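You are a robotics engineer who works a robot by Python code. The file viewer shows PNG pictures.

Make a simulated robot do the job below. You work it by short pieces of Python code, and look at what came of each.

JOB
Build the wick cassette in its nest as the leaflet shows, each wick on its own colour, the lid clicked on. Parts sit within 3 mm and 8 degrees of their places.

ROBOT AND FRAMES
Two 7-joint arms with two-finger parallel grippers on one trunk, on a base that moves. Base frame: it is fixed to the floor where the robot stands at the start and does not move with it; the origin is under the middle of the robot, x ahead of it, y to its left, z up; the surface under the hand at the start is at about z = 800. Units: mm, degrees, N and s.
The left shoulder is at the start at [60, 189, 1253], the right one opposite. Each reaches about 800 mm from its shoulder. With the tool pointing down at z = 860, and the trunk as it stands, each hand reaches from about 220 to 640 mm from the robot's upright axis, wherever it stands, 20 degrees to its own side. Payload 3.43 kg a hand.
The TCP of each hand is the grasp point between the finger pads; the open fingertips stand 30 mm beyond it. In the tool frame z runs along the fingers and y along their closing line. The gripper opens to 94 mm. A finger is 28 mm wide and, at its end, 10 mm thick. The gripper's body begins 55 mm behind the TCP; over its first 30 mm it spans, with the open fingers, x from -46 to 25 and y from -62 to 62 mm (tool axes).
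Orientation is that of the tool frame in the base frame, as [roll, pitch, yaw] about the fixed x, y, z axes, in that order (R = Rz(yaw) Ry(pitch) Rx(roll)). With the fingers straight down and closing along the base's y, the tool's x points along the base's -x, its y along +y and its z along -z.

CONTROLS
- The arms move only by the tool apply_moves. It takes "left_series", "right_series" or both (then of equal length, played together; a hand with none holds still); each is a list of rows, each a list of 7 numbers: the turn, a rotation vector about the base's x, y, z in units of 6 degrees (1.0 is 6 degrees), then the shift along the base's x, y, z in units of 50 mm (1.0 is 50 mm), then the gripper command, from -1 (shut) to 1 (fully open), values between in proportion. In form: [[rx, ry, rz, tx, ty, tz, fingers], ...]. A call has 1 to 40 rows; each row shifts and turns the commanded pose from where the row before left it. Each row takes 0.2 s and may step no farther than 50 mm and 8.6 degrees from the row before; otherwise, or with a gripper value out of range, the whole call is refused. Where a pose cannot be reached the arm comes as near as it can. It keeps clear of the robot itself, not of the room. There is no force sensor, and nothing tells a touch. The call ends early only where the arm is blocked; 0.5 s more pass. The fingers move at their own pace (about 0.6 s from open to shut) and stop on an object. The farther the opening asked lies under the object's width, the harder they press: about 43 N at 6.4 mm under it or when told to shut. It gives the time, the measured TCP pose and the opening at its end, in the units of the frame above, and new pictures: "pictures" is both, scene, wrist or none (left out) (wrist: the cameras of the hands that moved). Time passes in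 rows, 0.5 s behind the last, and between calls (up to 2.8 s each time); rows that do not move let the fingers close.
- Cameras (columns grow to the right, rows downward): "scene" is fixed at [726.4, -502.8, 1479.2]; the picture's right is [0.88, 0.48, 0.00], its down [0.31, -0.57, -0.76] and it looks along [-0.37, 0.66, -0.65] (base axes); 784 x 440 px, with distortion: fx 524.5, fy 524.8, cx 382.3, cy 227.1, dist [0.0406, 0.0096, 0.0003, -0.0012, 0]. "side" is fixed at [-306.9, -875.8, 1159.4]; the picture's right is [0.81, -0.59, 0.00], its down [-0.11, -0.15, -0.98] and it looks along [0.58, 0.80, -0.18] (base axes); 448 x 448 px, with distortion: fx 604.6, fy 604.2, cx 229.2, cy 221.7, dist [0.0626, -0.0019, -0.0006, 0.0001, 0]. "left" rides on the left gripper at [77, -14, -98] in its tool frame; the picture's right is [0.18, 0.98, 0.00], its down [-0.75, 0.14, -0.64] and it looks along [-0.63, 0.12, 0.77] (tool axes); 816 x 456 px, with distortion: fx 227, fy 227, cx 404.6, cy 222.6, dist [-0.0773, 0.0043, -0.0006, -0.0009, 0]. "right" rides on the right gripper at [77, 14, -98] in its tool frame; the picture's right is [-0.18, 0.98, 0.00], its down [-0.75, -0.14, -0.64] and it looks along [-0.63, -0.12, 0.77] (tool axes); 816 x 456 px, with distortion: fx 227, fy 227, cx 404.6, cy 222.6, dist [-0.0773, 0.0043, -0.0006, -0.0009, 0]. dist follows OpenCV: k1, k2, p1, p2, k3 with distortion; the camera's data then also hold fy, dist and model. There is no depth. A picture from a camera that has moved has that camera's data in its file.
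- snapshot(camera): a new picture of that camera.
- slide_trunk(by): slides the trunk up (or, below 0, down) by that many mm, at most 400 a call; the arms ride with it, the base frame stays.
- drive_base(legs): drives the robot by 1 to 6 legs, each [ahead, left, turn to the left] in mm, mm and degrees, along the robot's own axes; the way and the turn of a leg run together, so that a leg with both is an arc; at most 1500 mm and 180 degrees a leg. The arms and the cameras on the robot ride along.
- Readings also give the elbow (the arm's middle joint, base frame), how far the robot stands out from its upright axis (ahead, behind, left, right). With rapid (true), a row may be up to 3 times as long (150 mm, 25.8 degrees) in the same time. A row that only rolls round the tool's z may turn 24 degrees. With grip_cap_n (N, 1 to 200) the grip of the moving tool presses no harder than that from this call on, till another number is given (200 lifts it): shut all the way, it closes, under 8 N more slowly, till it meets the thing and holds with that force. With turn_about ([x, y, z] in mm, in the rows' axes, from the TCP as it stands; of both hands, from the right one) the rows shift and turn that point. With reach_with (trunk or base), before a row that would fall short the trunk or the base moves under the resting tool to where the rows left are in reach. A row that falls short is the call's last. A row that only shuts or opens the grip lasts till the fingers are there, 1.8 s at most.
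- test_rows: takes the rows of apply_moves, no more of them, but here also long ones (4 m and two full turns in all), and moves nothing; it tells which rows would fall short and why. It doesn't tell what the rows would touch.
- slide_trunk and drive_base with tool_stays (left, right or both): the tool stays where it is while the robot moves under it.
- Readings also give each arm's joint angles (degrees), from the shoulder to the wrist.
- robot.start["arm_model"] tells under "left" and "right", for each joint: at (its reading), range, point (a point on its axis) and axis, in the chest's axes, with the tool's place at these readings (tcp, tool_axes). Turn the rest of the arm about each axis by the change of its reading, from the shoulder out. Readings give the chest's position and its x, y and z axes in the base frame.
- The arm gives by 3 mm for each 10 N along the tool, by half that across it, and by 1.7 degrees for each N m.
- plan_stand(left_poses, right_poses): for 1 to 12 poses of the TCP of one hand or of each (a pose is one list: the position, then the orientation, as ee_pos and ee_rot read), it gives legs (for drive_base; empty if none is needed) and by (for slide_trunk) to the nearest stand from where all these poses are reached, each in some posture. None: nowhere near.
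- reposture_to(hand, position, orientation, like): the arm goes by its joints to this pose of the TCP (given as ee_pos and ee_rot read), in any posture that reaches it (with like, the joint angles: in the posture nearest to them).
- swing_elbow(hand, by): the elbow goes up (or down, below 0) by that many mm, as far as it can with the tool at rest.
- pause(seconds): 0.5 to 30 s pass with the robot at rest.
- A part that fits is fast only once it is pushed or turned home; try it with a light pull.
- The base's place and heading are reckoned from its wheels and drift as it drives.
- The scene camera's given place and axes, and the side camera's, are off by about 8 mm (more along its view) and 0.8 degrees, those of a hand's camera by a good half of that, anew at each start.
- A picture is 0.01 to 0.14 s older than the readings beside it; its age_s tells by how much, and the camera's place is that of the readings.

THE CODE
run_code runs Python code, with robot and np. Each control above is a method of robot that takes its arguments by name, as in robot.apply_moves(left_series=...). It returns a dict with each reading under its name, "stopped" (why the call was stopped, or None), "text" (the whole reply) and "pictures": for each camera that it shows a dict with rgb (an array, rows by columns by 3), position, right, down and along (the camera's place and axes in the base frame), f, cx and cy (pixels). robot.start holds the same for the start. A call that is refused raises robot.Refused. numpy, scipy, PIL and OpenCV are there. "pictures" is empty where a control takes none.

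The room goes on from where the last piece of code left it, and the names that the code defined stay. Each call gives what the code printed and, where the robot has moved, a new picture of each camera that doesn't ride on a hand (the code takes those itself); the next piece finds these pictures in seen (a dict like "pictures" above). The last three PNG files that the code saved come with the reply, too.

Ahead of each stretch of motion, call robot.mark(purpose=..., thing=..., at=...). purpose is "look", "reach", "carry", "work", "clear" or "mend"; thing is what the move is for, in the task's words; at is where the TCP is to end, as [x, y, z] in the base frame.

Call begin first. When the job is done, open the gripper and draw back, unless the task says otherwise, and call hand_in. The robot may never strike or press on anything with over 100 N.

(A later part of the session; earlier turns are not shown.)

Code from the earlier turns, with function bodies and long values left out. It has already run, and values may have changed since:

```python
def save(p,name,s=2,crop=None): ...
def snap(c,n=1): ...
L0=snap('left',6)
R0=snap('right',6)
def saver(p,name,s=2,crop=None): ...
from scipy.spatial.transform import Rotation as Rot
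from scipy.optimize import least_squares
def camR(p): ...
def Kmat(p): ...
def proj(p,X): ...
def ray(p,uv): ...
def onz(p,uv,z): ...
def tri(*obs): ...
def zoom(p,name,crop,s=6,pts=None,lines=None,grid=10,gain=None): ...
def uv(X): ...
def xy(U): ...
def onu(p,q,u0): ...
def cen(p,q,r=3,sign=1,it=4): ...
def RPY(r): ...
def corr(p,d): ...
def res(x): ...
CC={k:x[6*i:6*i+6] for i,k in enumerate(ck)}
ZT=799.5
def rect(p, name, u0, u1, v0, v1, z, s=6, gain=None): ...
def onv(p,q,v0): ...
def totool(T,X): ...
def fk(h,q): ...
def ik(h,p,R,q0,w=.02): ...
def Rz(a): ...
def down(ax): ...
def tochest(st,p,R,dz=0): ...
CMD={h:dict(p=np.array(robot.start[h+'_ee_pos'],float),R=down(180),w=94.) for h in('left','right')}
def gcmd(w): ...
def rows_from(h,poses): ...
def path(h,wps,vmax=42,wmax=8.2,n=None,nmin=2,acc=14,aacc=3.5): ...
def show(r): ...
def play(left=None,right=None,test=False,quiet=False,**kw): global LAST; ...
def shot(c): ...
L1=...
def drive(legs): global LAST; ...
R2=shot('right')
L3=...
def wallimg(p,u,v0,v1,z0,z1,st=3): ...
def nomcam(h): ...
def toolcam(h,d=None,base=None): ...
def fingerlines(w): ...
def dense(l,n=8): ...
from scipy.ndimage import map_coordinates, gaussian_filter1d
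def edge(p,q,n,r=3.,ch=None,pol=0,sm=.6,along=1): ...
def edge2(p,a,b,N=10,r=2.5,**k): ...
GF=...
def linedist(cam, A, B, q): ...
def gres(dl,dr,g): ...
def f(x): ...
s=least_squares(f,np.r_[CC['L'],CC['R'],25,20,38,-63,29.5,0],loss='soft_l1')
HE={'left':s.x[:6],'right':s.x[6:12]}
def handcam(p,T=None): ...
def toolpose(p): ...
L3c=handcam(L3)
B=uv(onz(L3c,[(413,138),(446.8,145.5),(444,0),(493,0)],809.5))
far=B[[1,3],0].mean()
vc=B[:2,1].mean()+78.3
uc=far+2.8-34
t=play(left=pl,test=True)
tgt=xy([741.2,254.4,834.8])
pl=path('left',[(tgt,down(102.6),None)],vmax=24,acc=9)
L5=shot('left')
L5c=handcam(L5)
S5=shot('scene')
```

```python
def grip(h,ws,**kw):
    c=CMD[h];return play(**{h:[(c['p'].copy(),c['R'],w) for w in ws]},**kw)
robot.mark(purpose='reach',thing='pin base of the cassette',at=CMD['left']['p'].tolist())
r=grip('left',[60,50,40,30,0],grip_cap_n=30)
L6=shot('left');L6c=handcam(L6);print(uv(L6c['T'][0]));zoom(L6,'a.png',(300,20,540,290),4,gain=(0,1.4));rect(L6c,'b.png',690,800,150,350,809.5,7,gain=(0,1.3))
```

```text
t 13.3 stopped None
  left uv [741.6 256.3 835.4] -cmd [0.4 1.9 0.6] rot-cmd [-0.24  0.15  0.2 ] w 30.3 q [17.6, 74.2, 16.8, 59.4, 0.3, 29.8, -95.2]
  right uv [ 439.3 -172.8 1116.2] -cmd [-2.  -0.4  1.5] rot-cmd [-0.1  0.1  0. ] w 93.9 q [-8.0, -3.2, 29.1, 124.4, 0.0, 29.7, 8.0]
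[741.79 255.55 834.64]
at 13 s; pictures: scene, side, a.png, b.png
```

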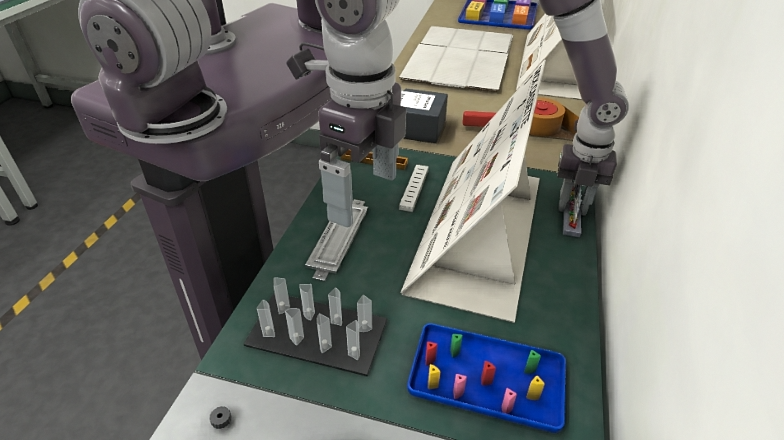

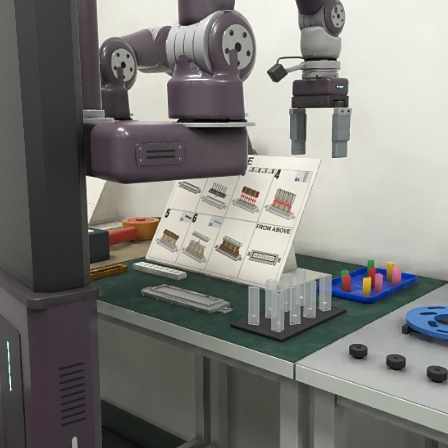

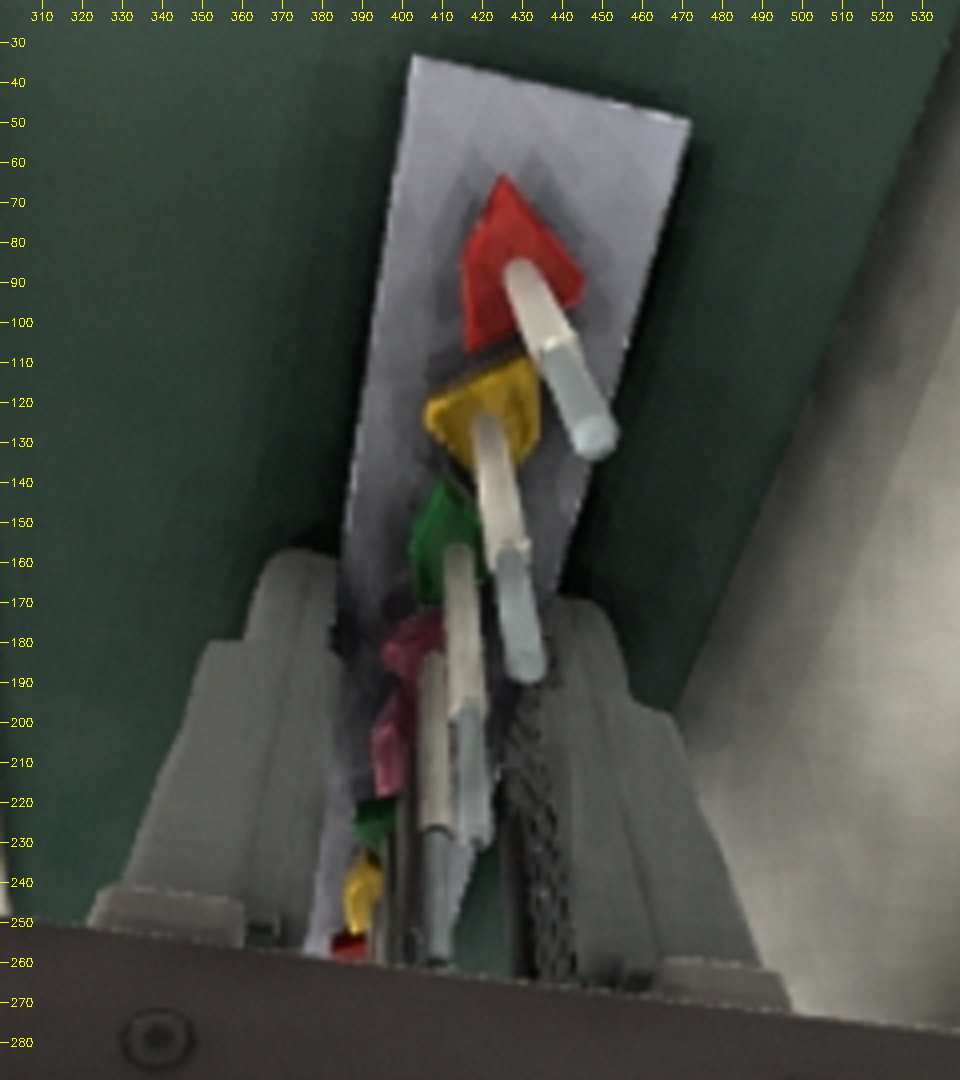

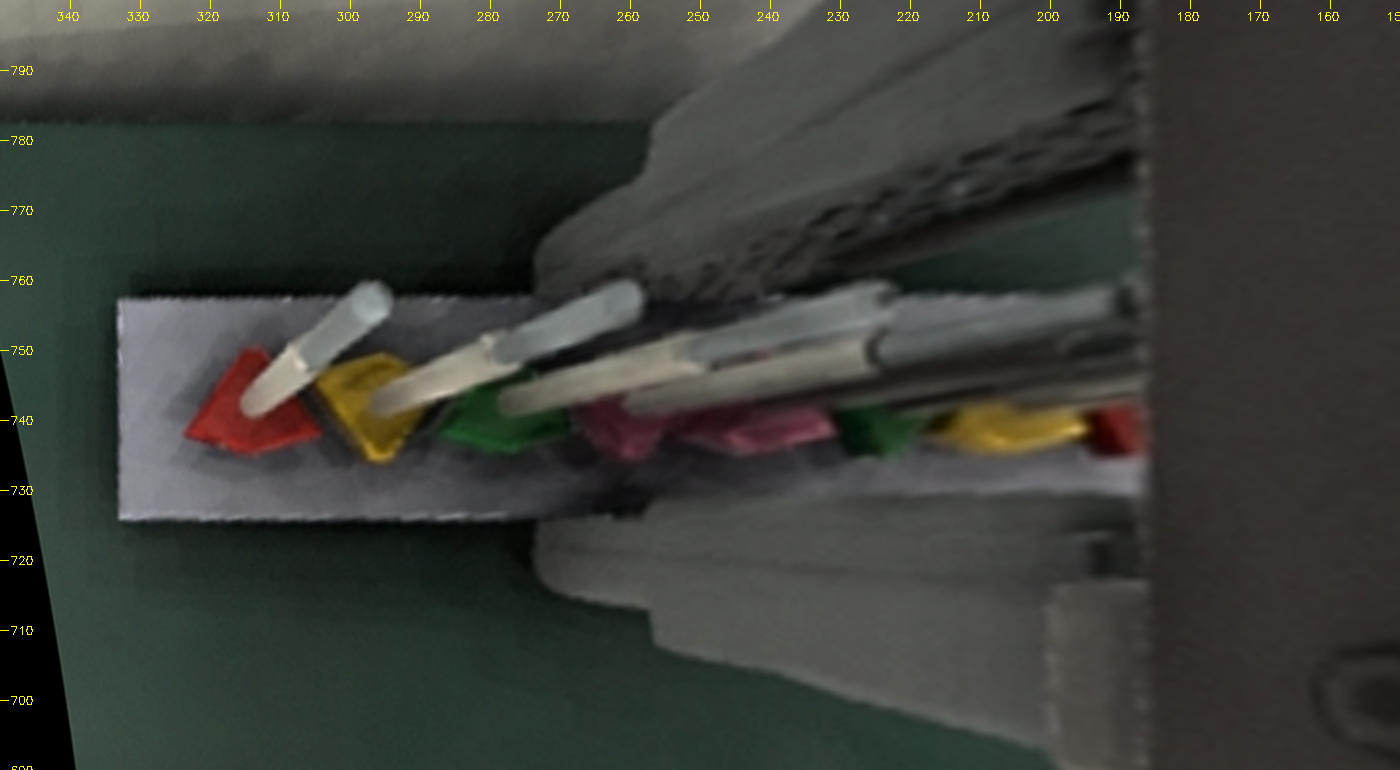

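```python
st0=np.array([154.2,82.3,0.])
def loc(st,p): return Rz(st[2])@np.array(p,float)+[st[0],st[1],0]
CMD['right']['p']=xy([439.6,-172.7,1115.8])
e=loc(st0,[400,170,1120])
pl=path('left',[(xy([738,254,920]),None,None),(xy([722,250,1085]),None,None),(xy([680,232,1125]),None,None),(e,down(85),None)],vmax=40,acc=12)
for p_,R_,w_ in pl: print(uv(p_).round(0),end=' ')
er=loc(st0,[370,-320,1118])
pr=path('right',[(er,None,50)],n=len(pl))
t=play(left=pl,right=pr,test=True)
if 'every row' in t:
    robot.mark(purpose='carry',thing='pin base of the cassette',at=e.tolist())
    r=play(left=pl,right=pr)
    L7=shot('left');R7=shot('right');S7=shot('scene');D7=shot('side');save(L7,'a.png');save(R7,'b.png')
```

```text
[741. 254. 843.] [741. 254. 862.] [739. 254. 892.] [737. 254. 930.] [736. 254. 967.] [ 733.  253. 1005.] [ 729.  252. 1042.] [ 723.  250. 1079.] [ 705.  244. 1111.] [ 675.  228. 1125.] [ 648.  203. 1125.] [ 625.  173. 1124.] [ 609.  147. 1122.] [ 600.  130. 1121.] [ 596.  123. 1120.] 15 rows: every row is in reach
t 17.4 stopped None
  left uv [ 596.4  123.9 1120.2] -cmd [0.  0.6 0.2] rot-cmd [ 0.29 -0.13  0.2 ] w 30.2 q [-2.9, 11.7, 22.3, 109.0, -0.4, 36.9, -91.6]
  right uv [ 456.9 -348.8 1118.4] -cmd [-1.6 -0.9  0.4] rot-cmd [ 0.1 -0.1  0.2] w 49.8 q [22.9, 9.7, 25.2, 108.1, 0.1, 37.0, -23.1]
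at 17 s; pictures: scene, side, a.png, b.png
```

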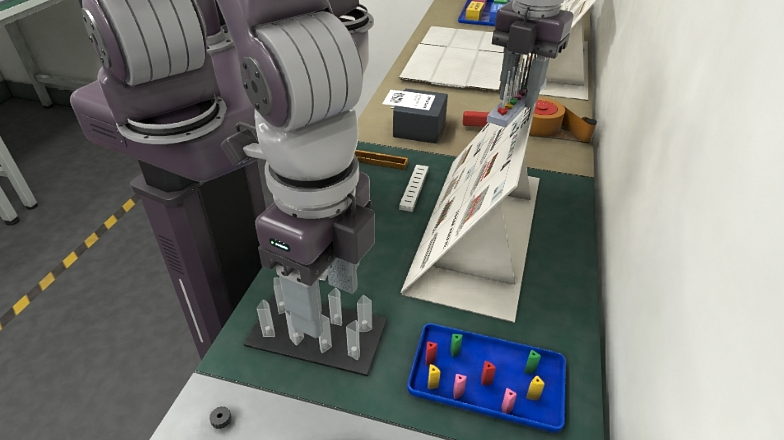

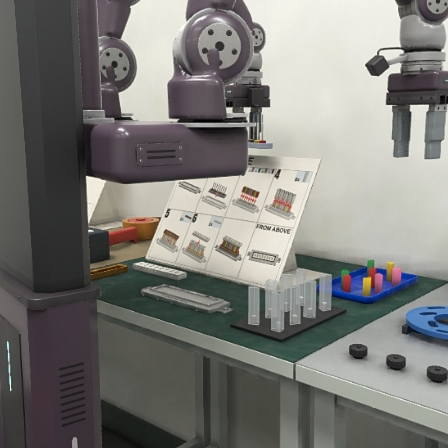

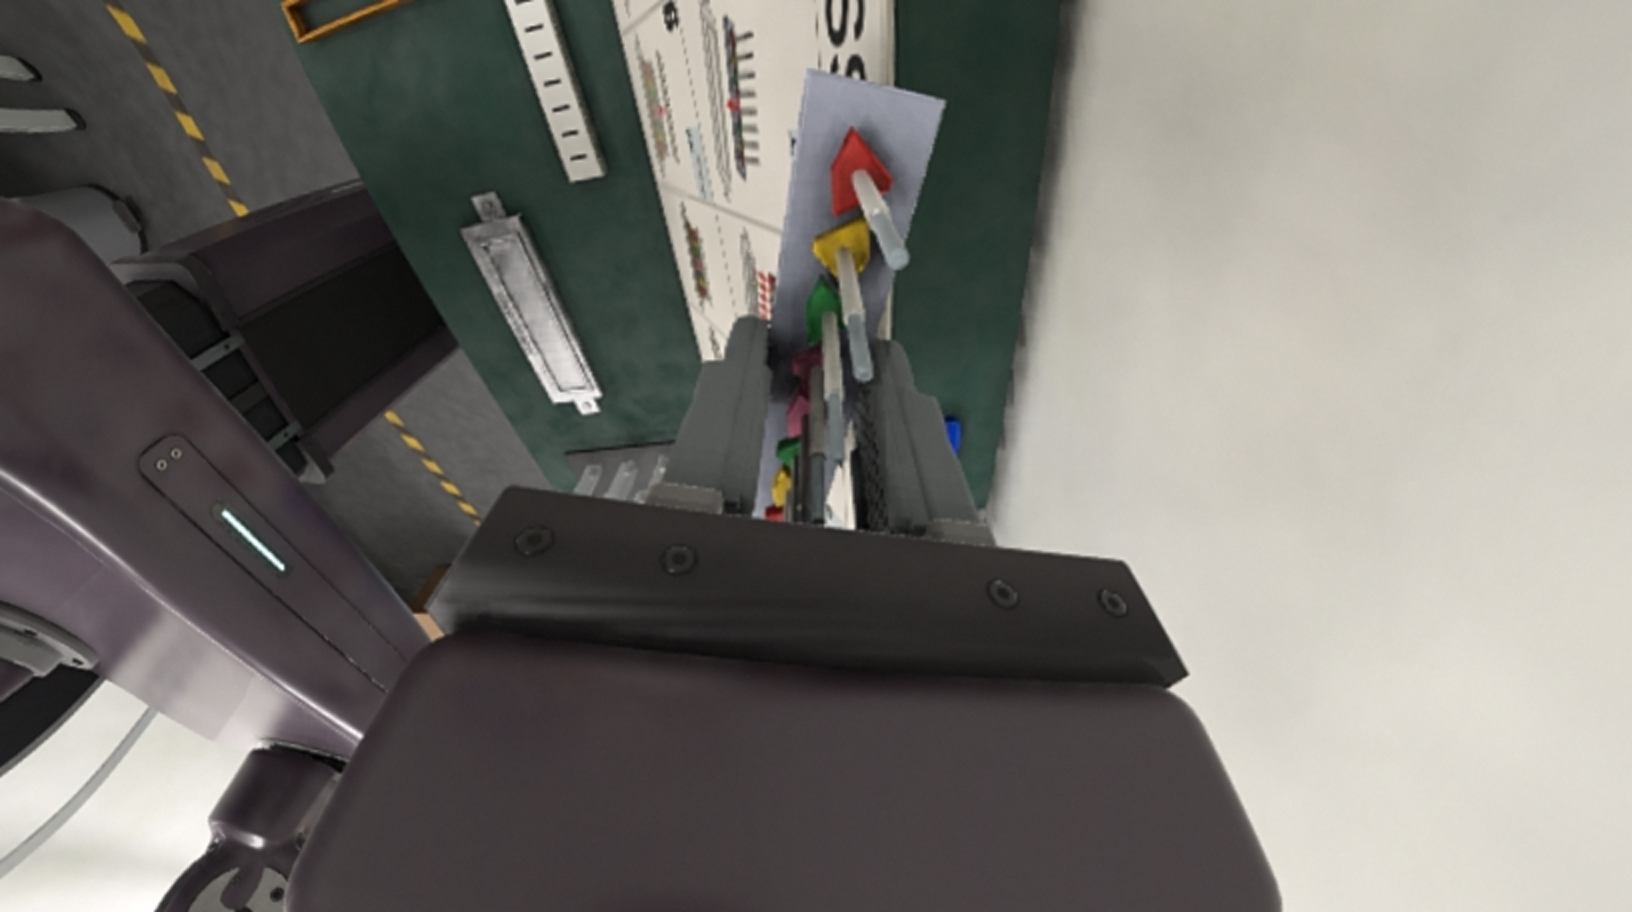

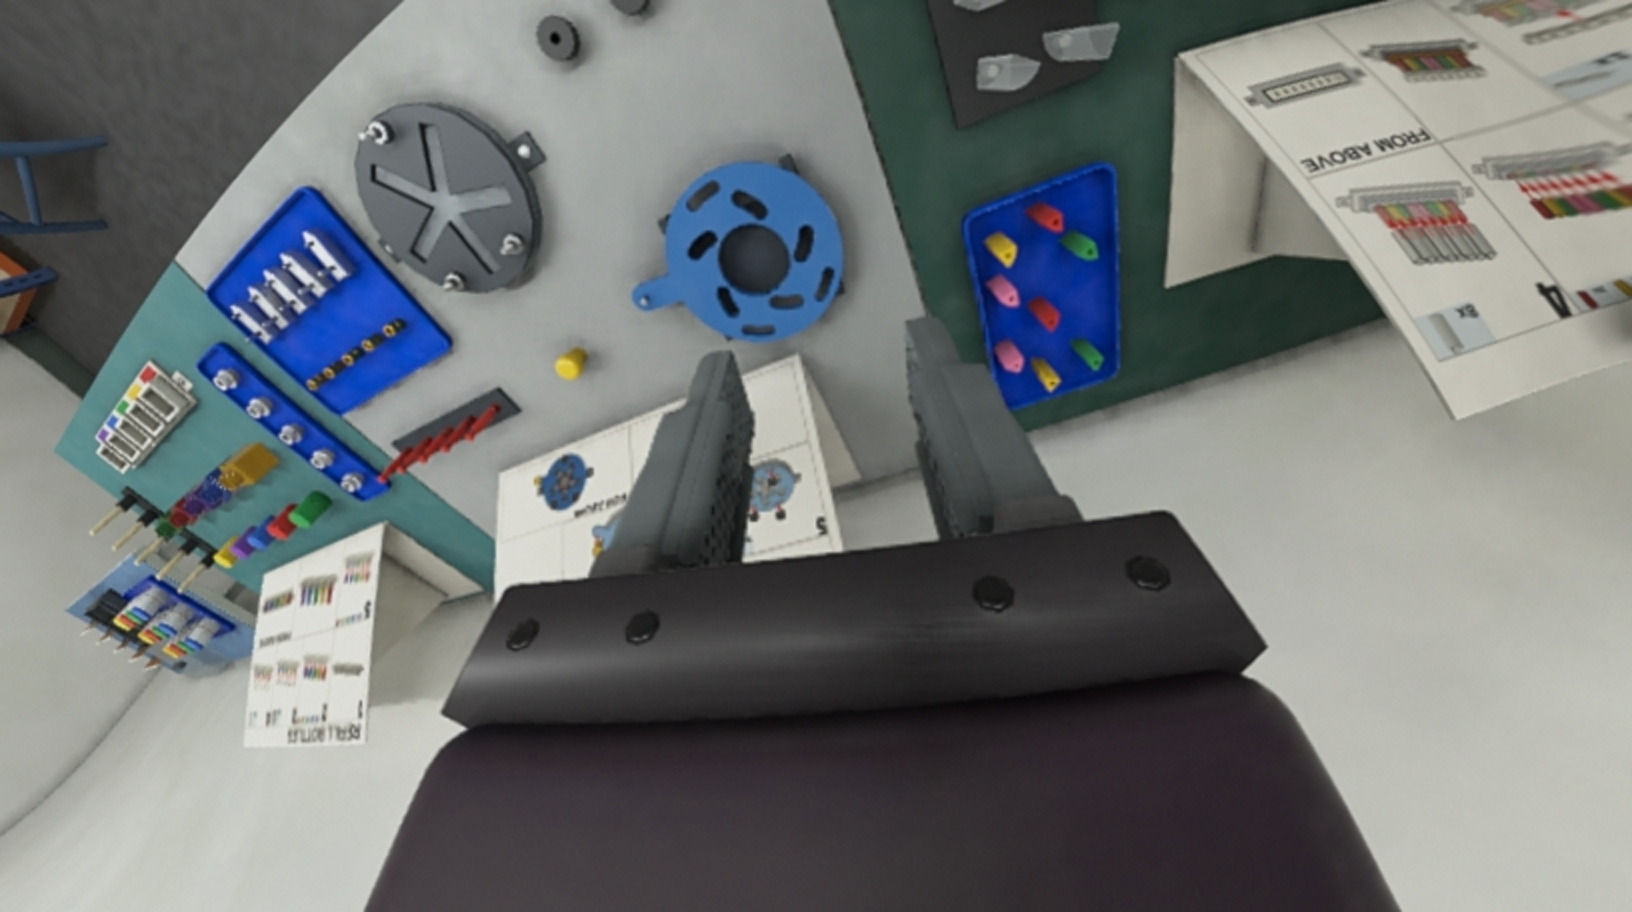

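```python
robot.mark(purpose='carry',thing='pin base of the cassette',at=xy([311,302,1120]).tolist())
r=drive([[-143,-65.5,40.8]]);print(r['chest position'],r['chest axes'])
L8=shot('left');R8=shot('right');S8=shot('scene');D8=shot('side');save(L8,'a.png');save(R8,'b.png')
for h,p in(('left',L8),('right',R8)):
    T=toolpose(p);print(h,uv(T[0]),Rot.from_matrix(T[1]).as_euler('xyz',degrees=True))
```

```text
[153.1  78.1  -0.1] -> [ 44.  -28.8  40. ]
t 19.9 stopped None
  left uv [ 316.5  299.  1119.6] -cmd [ 3.5 -1.9 -0.4] rot-cmd [0.16 0.12 0.1 ] w 30.2 q [-2.9, 11.8, 22.2, 108.9, -0.4, 37.0, -91.6]
  right uv [ 514.5 -151.2 1117.8] -cmd [ 3.3 -3.  -0.2] rot-cmd [-0.06  0.08  0.2 ] w 49.8 q [22.9, 9.8, 25.2, 108.0, 0.1, 37.0, -23.1]
[45.2, -26.9, 1252.6] [[0.7653, 0.6436, -0.0022], [-0.6436, 0.7653, 0.0003], [0.0019, 0.0012, 1.0]]
left [ 315.77  299.47 1119.24] [-179.98   -0.18  125.22]
right [ 514.05 -150.91 1117.9 ] [ 179.97   -0.08 -139.77]
at 20 s; pictures: scene, side, a.png, b.png
```

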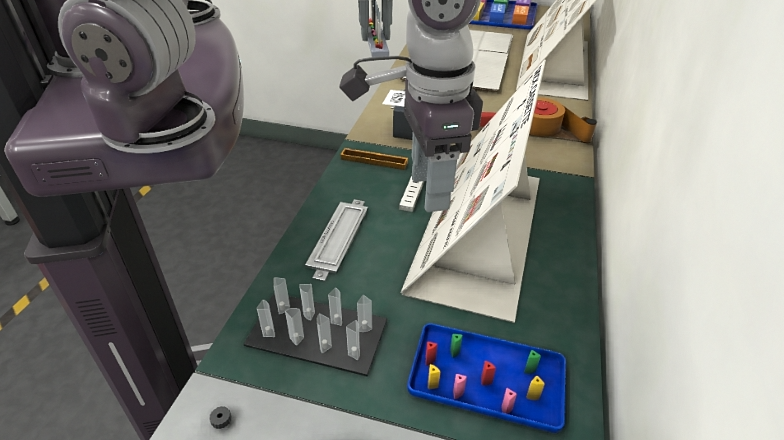

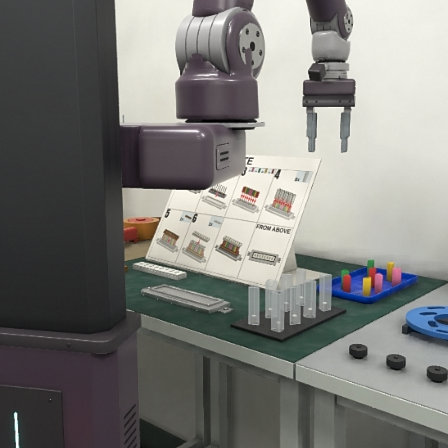

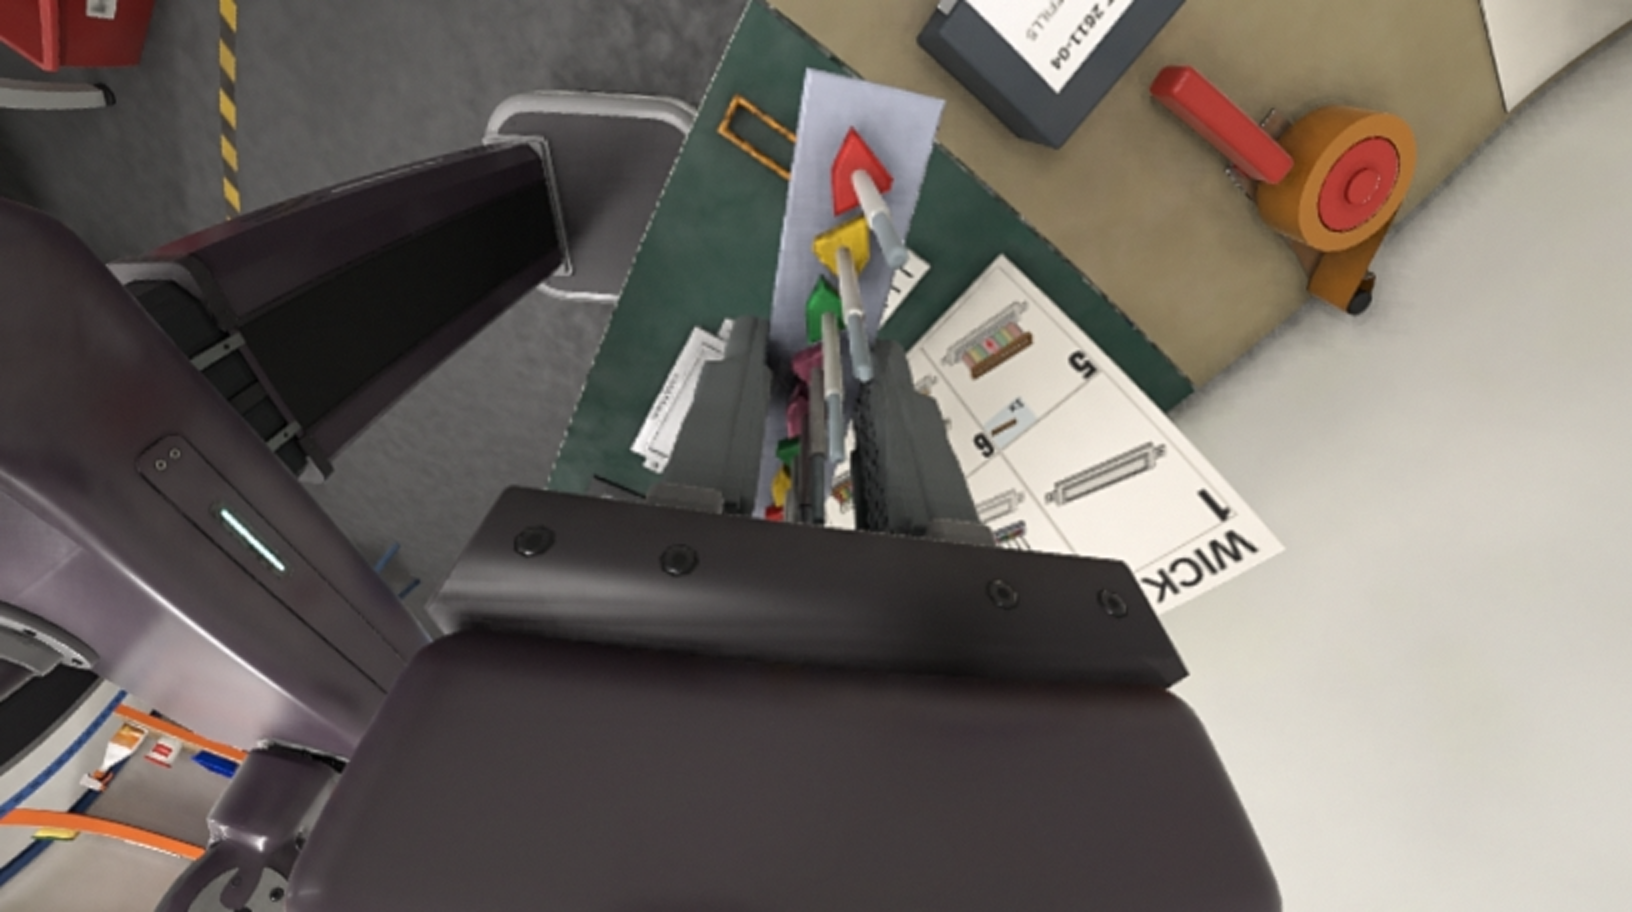

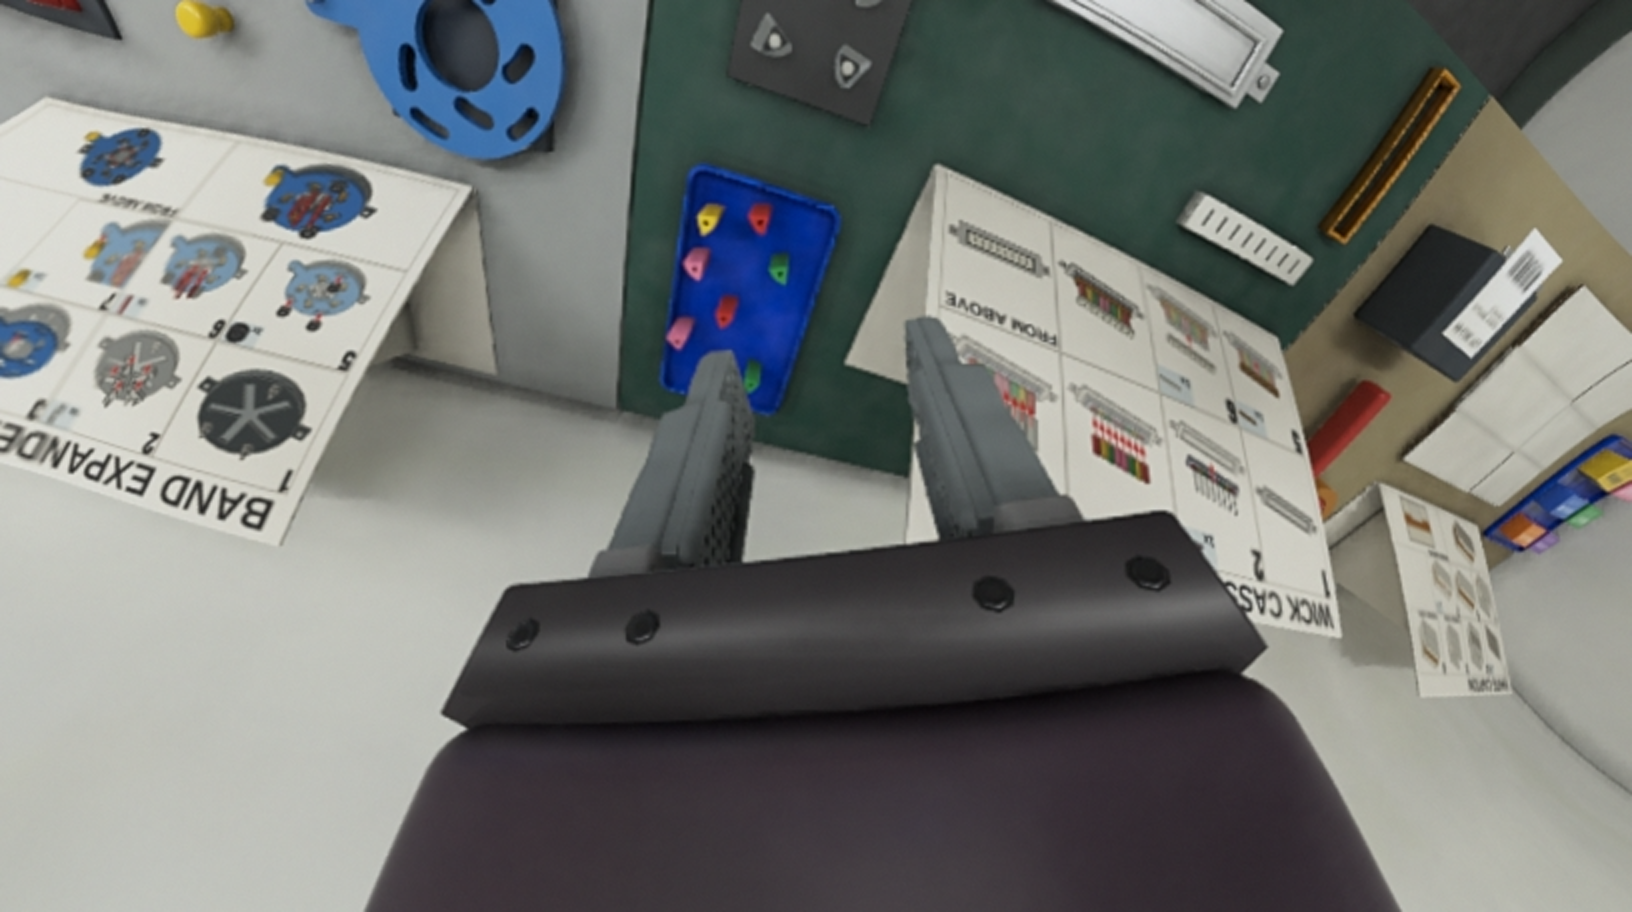

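```python
R8c=handcam(R8);L8c=handcam(L8)
pts=[('peg4',cen(R8,(424,34),3.5),819.9,(427.6,-149.7)),('peg8',cen(R8,(387,20),3.5),819.9,(427.65,-201.4)),('bolt',(632,40),803.4,(315.2,158.8)),('r1',cen(R8,(380,111),2,-1),844.3,(539.7,-180.3)),('g1',cen(R8,(390,136),2,-1),844.3,(573.5,-156.2)),('p2',cen(R8,(338,169.5),2,-1),844.3,(659.3,-227.4))]
for n,q,z,w in pts: print(n,uv(onz(R8c,q,z))[:2]-w)
print('left: leaflet corner',uv(onz(L8c,(501,127.5),803)),'table corner',uv(onz(L8c,(377.5,-1),ZT)), 'nest corner',uv(onz(L8c,[(347,164),(315.5,222)],807.5)))
for h,p in(('left',L8),('right',R8)):
    T=toolpose(p);CMD[h]['p']=T[0];CMD[h]['R']=down(Rot.from_matrix(T[1]).as_euler('xyz',degrees=True)[2])
```

```text
peg4 [-2.49 -6.37]
peg8 [-2.8  -6.38]
bolt [-0.72 -7.93]
r1 [-3.36 -8.13]
g1 [-3.38 -7.76]
p2 [ -0.83 -12.22]
left: leaflet corner [485.98 353.7  803.  ] table corner [213.91 386.38 799.5 ] nest corner [[284.5  139.11 807.5 ]
 [281.27 -38.43 807.5 ]]
at 20 s; pictures: none, as the robot has not moved
```

```python
tgt=xy([314,45,872])
pl=path('left',[(xy([315,120,960]),None,None),(tgt,down(102.8),None)],vmax=40,acc=12)
# spread the turn over the whole way
pl=path('left',[(xy([315,110,955]),down(106),None),(tgt,down(102.8),None)],vmax=40,acc=12)
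t=play(left=pl,test=True)
if 'every row' in t:
    robot.mark(purpose='carry',thing='pin base of the cassette',at=tgt.tolist())
    r=play(left=pl)
    L9=shot('left');R9=shot('right');S9=shot('scene');D9=shot('side');L9c=handcam(L9);print(uv(L9c['T'][0]));zoom(L9,'a.png',(290,0,550,290),4);rect(L9c,'b.png',270,360,-80,180,807.5,6)
```

```text
12 rows: every row is in reach
t 23.2 stopped None
  left uv [310.9  44.7 872.8] -cmd [-3.1 -0.3  0.8] rot-cmd [-0.02  0.1   0.2 ] w 30.2 q [-47.2, 45.6, 38.6, 91.9, 0.3, 3.9, -70.1]
  right uv [ 513.9 -153.6 1118.5] -cmd [-0.1 -2.7  0.6] rot-cmd [-0.06  0.08 -0.03] w 49.8 q [22.9, 9.7, 25.2, 108.1, 0.1, 37.0, -23.1]
[311.84  44.93 871.82]
at 23 s; pictures: scene, side, a.png, b.png
```

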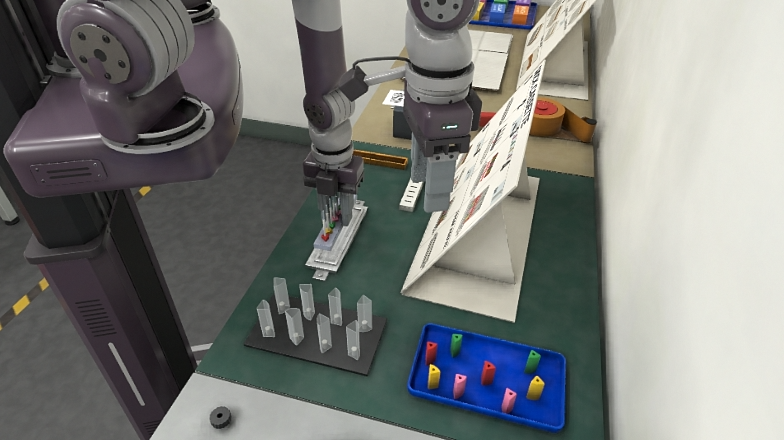

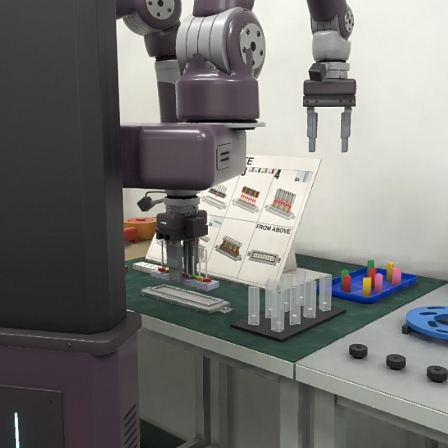

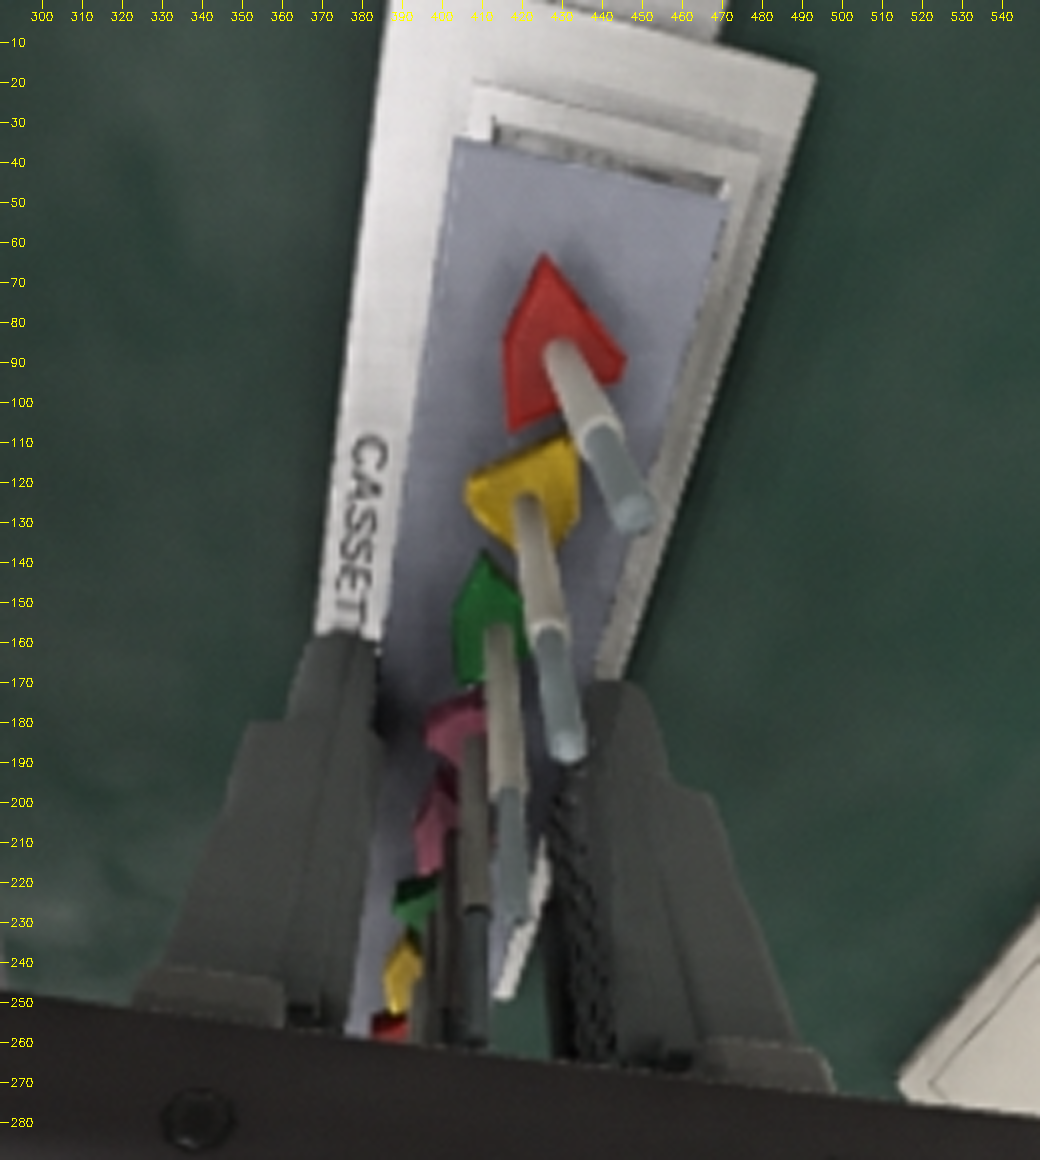

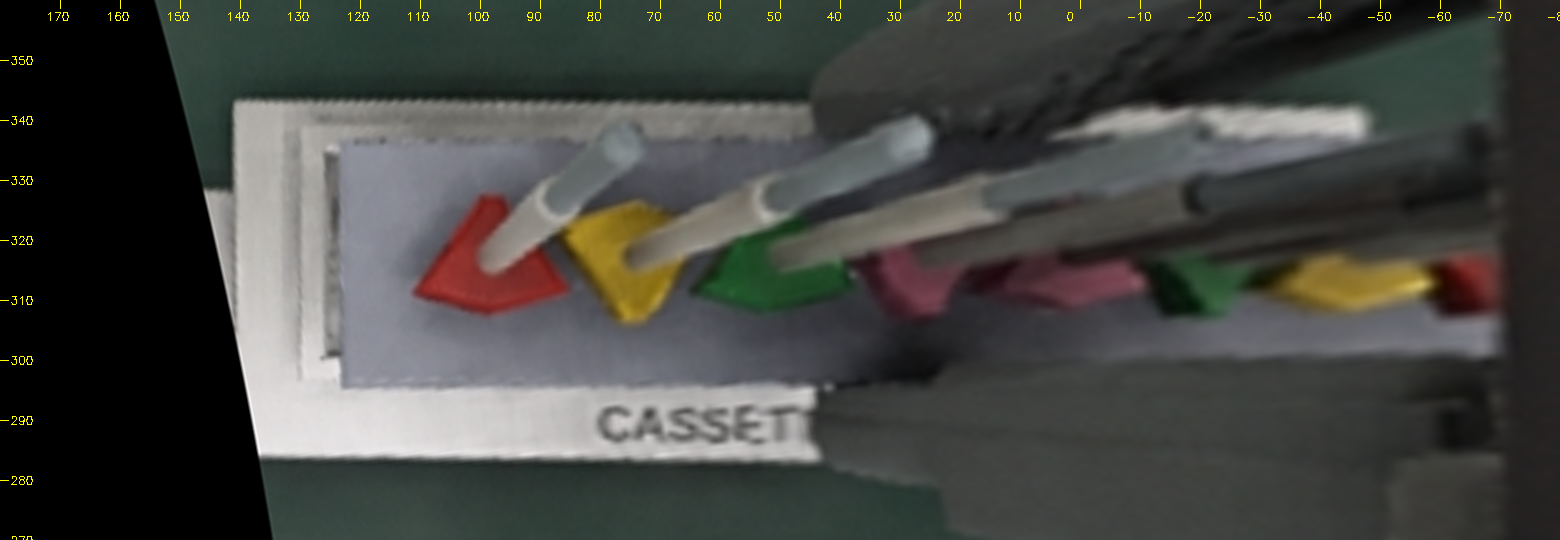

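```python
def edge3(p,A,B,N=14,r=2.5,thr=3,**k):
    """edge points along 3D segment A-B (table coords) as seen in p"""
    X=xy(np.linspace(np.array(A,float),np.array(B,float),N));q=proj(p,X);t=proj(p,X+(X[-1]-X[0])*1e-3)-q;t/=np.linalg.norm(t,axis=1)[:,None]
    e,s=edge(p,q,np.c_[-t[:,1],t[:,0]],r,**k);return e[s>thr]
def lineuv(p,A,B,**k):
    e=edge3(p,A,B,**k);U=uv(np.atleast_2d(onz(p,e,A[2])));ax=0 if abs(A[0]-B[0])<abs(A[1]-B[1]) else 1
    a,b=U[:,1-ax],U[:,ax];m=np.ones(len(a),bool)
    for i in range(3):
        c=np.polyfit(a[m]-a.mean(),b[m],1);rr=b-np.polyval(c,a-a.mean());m=np.abs(rr)<max(2.5*np.median(np.abs(rr))*1.5,.05)
    return ('u' if ax==0 else 'v'),round(c[1],2),'at',round(a.mean(),1),'slope deg',round(np.degrees(np.arctan(c[0])),2),'rms',round(rr[m].std(),2),m.sum()
zb=L9c['T'][0][2]-25
rect(L9c,'b.png',285,345,-10,135,zb,10)
print('base near',lineuv(L9c,(296,65,zb),(296,120,zb)));print('base far',lineuv(L9c,(327.5,65,zb),(327.5,115,zb),r=1.5));print('base end',lineuv(L9c,(297,122.3,zb),(326,122.3,zb),r=1.5))
print('plate near',lineuv(L9c,(283.5,48,807.5),(283.8,130,807.5)));print('plate far',lineuv(L9c,(343.2,48,807.5),(343.3,138,807.5)));print('plate far2',lineuv(L9c,(342.5,-44,807.5),(342.5,-5,807.5)))
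print('plate end',lineuv(L9c,(329,141,807.5),(342,141,807.5)));print('plate end2',lineuv(L9c,(337.5,-47.5,807.5),(341.5,-47.5,807.5),N=5,r=1.5))
zoom(L9,'a.png',(395,5,500,75),14,gain=(90,2),grid=5)
rect(L9c,'c.png',290,350,100,145,810.5,20,gain=(90,2))
```

```text
base near ('u', np.float64(295.95), 'at', np.float64(92.5), 'slope deg', np.float64(-0.4), 'rms', np.float64(0.14), np.int64(14))
base far ('u', np.float64(327.44), 'at', np.float64(83.8), 'slope deg', np.float64(-0.44), 'rms', np.float64(0.24), np.int64(9))
base end ('v', np.float64(122.63), 'at', np.float64(311.5), 'slope deg', np.float64(0.09), 'rms', np.float64(0.06), np.int64(12))
plate near ('u', np.float64(283.62), 'at', np.float64(89.0), 'slope deg', np.float64(0.44), 'rms', np.float64(0.09), np.int64(14))
plate far ('u', np.float64(343.13), 'at', np.float64(93.0), 'slope deg', np.float64(0.33), 'rms', np.float64(0.1), np.int64(14))
plate far2 ('u', np.float64(342.07), 'at', np.float64(-24.4), 'slope deg', np.float64(0.08), 'rms', np.float64(0.16), np.int64(13))
plate end ('v', np.float64(141.13), 'at', np.float64(335.5), 'slope deg', np.float64(0.36), 'rms', np.float64(0.03), np.int64(14))
plate end2 ('v', np.float64(-47.48), 'at', np.float64(339.5), 'slope deg', np.float64(7.87), 'rms', np.float64(0.1), np.int64(5))
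at 23 s; pictures: b.png, a.png, c.png
```

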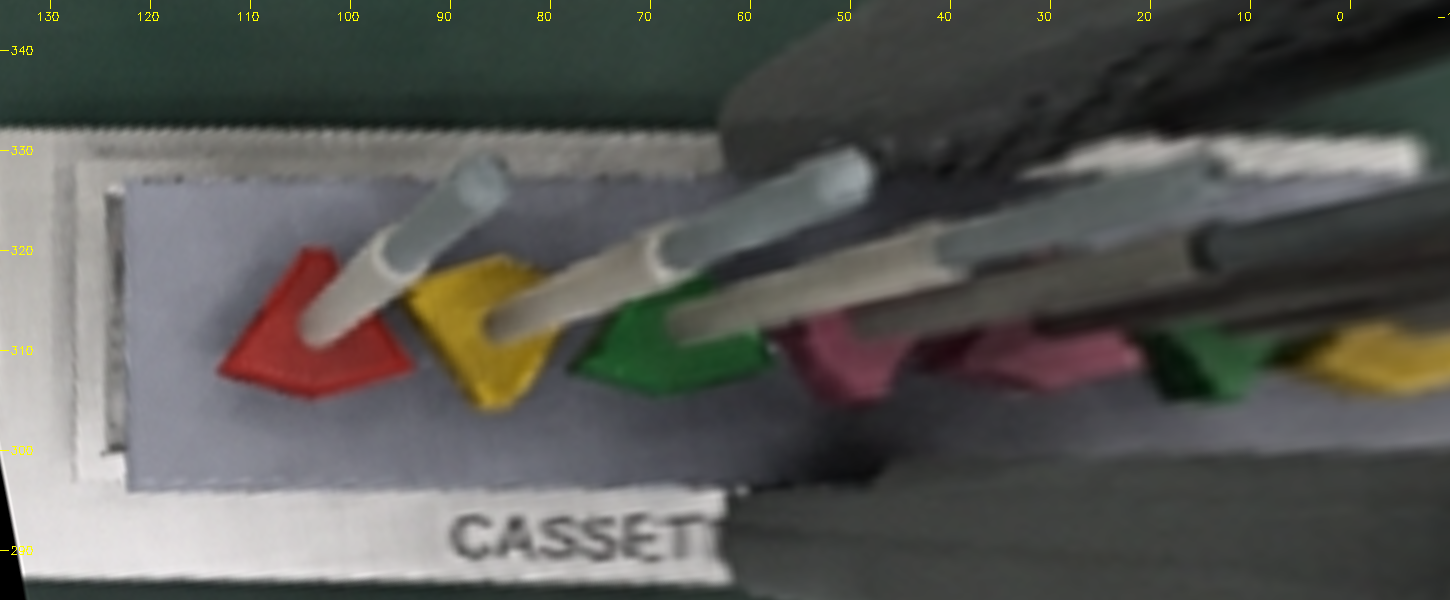

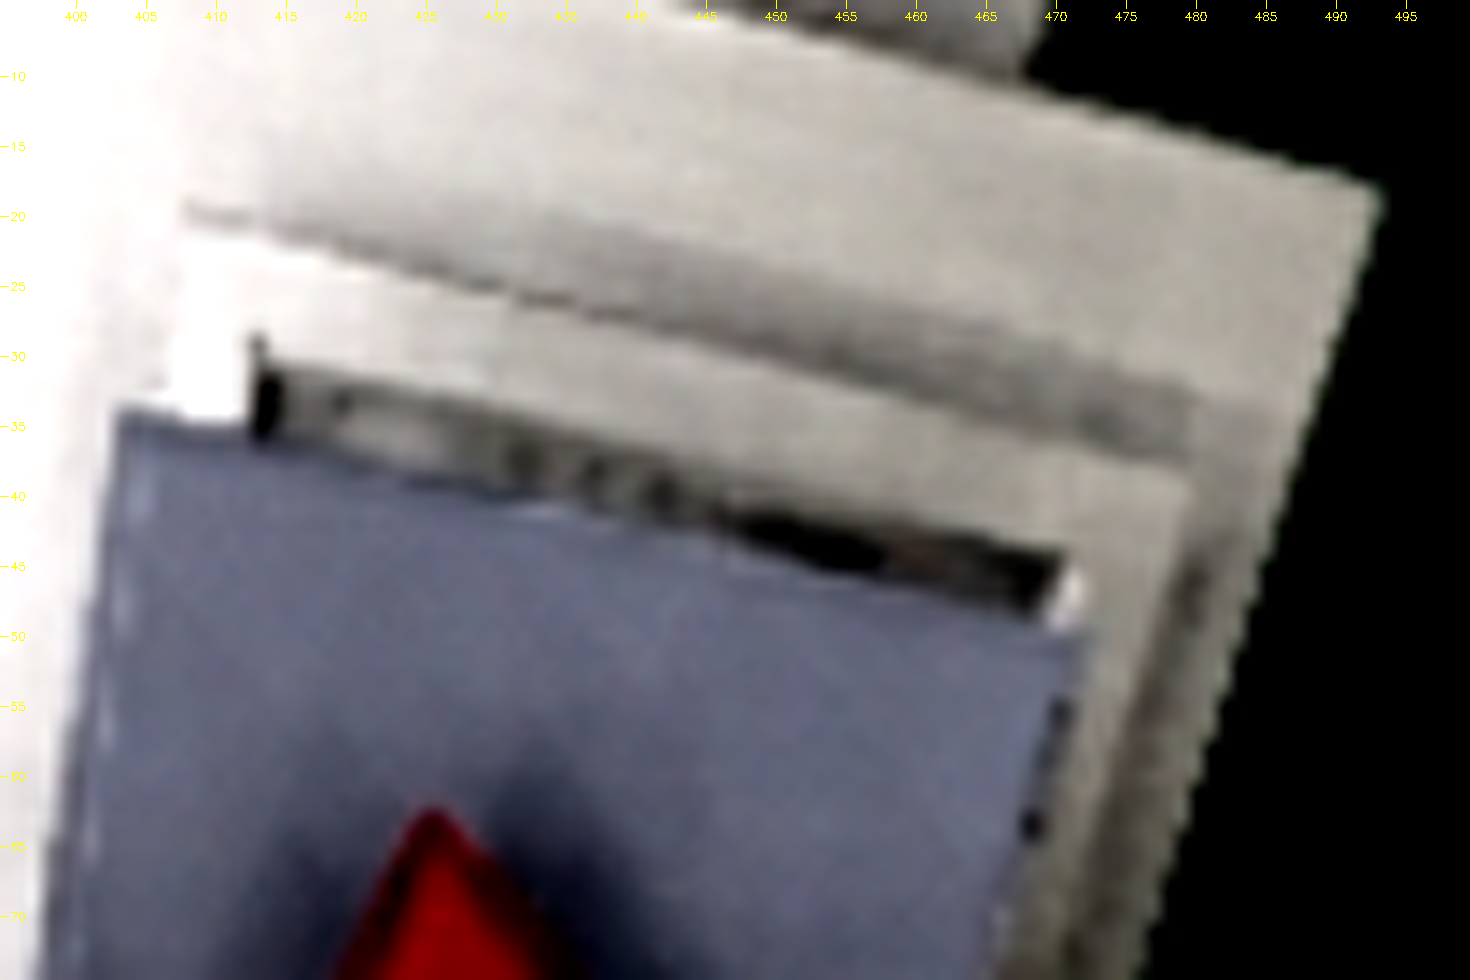

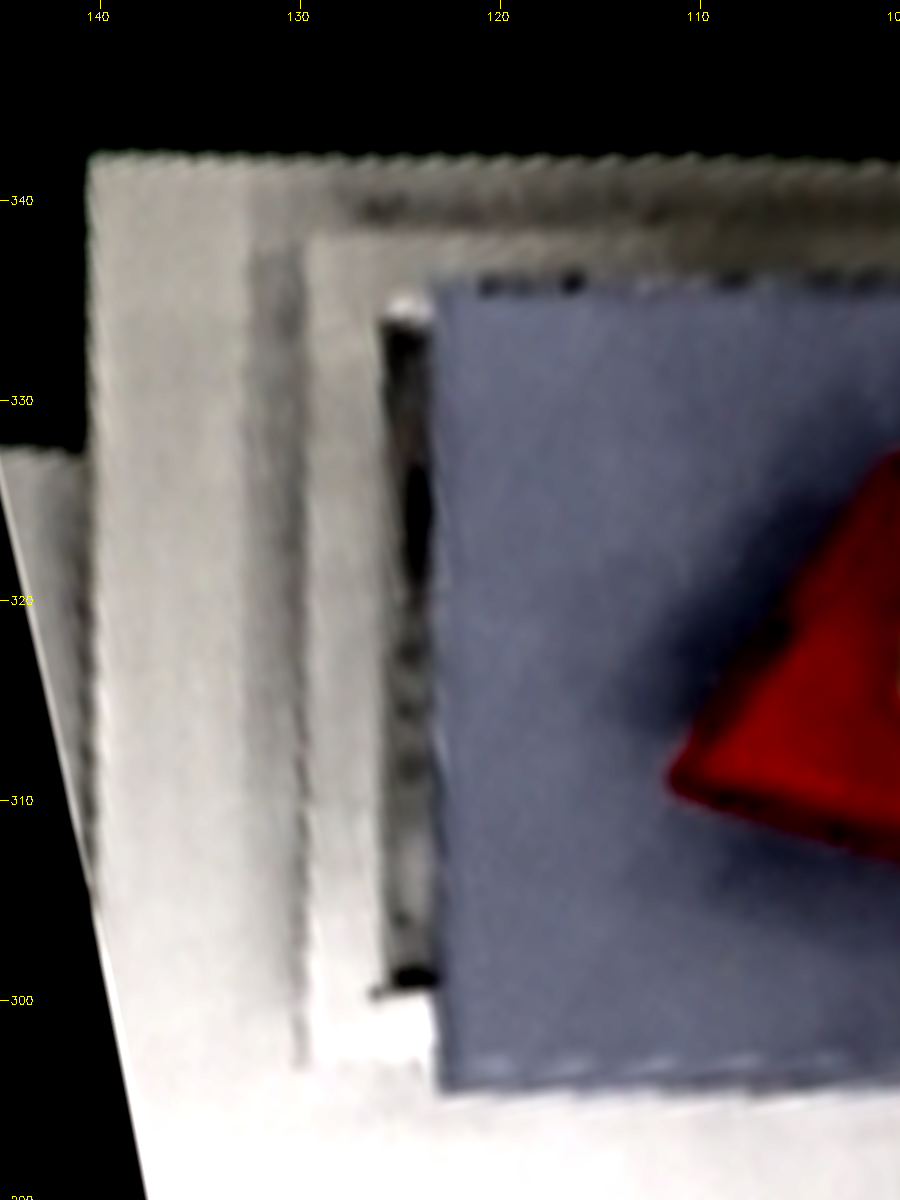

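```python
def nudge(h,d,yaw=0,w=None,rot=None,**k):
    c=CMD[h];R=Rz(yaw)@c['R']
    if rot is not None: R=Rot.from_rotvec(np.radians(xy(rot))).as_matrix()@R
    return path(h,[(c['p']+xy(d),R,w)],**k)
pl=nudge('left',[4.85,2.3,-23],-.87,vmax=14,acc=6)
robot.mark(purpose='carry',thing='pin base of the cassette',at=pl[-1][0].tolist())
r=play(left=pl)
L10=shot('left');L10c=handcam(L10);T=uv(L10c['T'][0]);print(T);zb=T[2]-25
print('base near',lineuv(L10c,(T[0]-15.8,T[1]+20,zb),(T[0]-15.5,T[1]+75,zb)));print('base far',lineuv(L10c,(T[0]+15.8,T[1]+20,zb),(T[0]+16.2,T[1]+72,zb),r=1.5));print('base end',lineuv(L10c,(T[0]-14,T[1]+77.7,zb),(T[0]+14,T[1]+77.7,zb),r=1.5))
print('plate near',lineuv(L10c,(283.5,65,807.5),(283.8,125,807.5),r=4));print('plate far',lineuv(L10c,(343.2,65,807.5),(343.3,138,807.5),r=4));print('plate end',lineuv(L10c,(329,141,807.5),(342,141,807.5),r=4))
rect(L10c,'a.png',275,355,-60,145,810.5,8);rect(L10c,'c.png',290,350,100,145,810.5,20,gain=(90,2))
```

```text
t 24.3 stopped None
  left uv [316.5  49.  849.2] -cmd [-2.3  1.7  0.2] rot-cmd [ 0.12 -0.08  0.17] w 30.2 q [-46.7, 49.7, 39.5, 87.5, -4.7, 3.2, -66.5]
  right uv [ 513.8 -153.6 1118.6] -cmd [-0.2 -2.6  0.7] rot-cmd [-0.06  0.08 -0.03] w 49.8 q [22.9, 9.7, 25.2, 108.1, 0.1, 36.9, -23.1]
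[316.8   48.86 849.79]
base near ('u', np.float64(300.7), 'at', np.float64(98.1), 'slope deg', np.float64(0.59), 'rms', np.float64(0.08), np.int64(13))
base far ('u', np.float64(332.95), 'at', np.float64(95.3), 'slope deg', np.float64(1.03), 'rms', np.float64(0.22), np.int64(13))
base end ('v', np.float64(126.61), 'at', np.float64(316.1), 'slope deg', np.float64(-1.33), 'rms', np.float64(0.11), np.int64(12))
plate near ('u', np.float64(284.13), 'at', np.float64(95.0), 'slope deg', np.float64(0.45), 'rms', np.float64(0.03), np.int64(11))
plate far ('u', np.float64(343.89), 'at', np.float64(101.5), 'slope deg', np.float64(0.19), 'rms', np.float64(0.04), np.int64(14))
plate end ('v', np.float64(142.13), 'at', np.float64(335.5), 'slope deg', np.float64(0.35), 'rms', np.float64(0.03), np.int64(14))
at 24 s; pictures: scene, side, a.png, c.png
```

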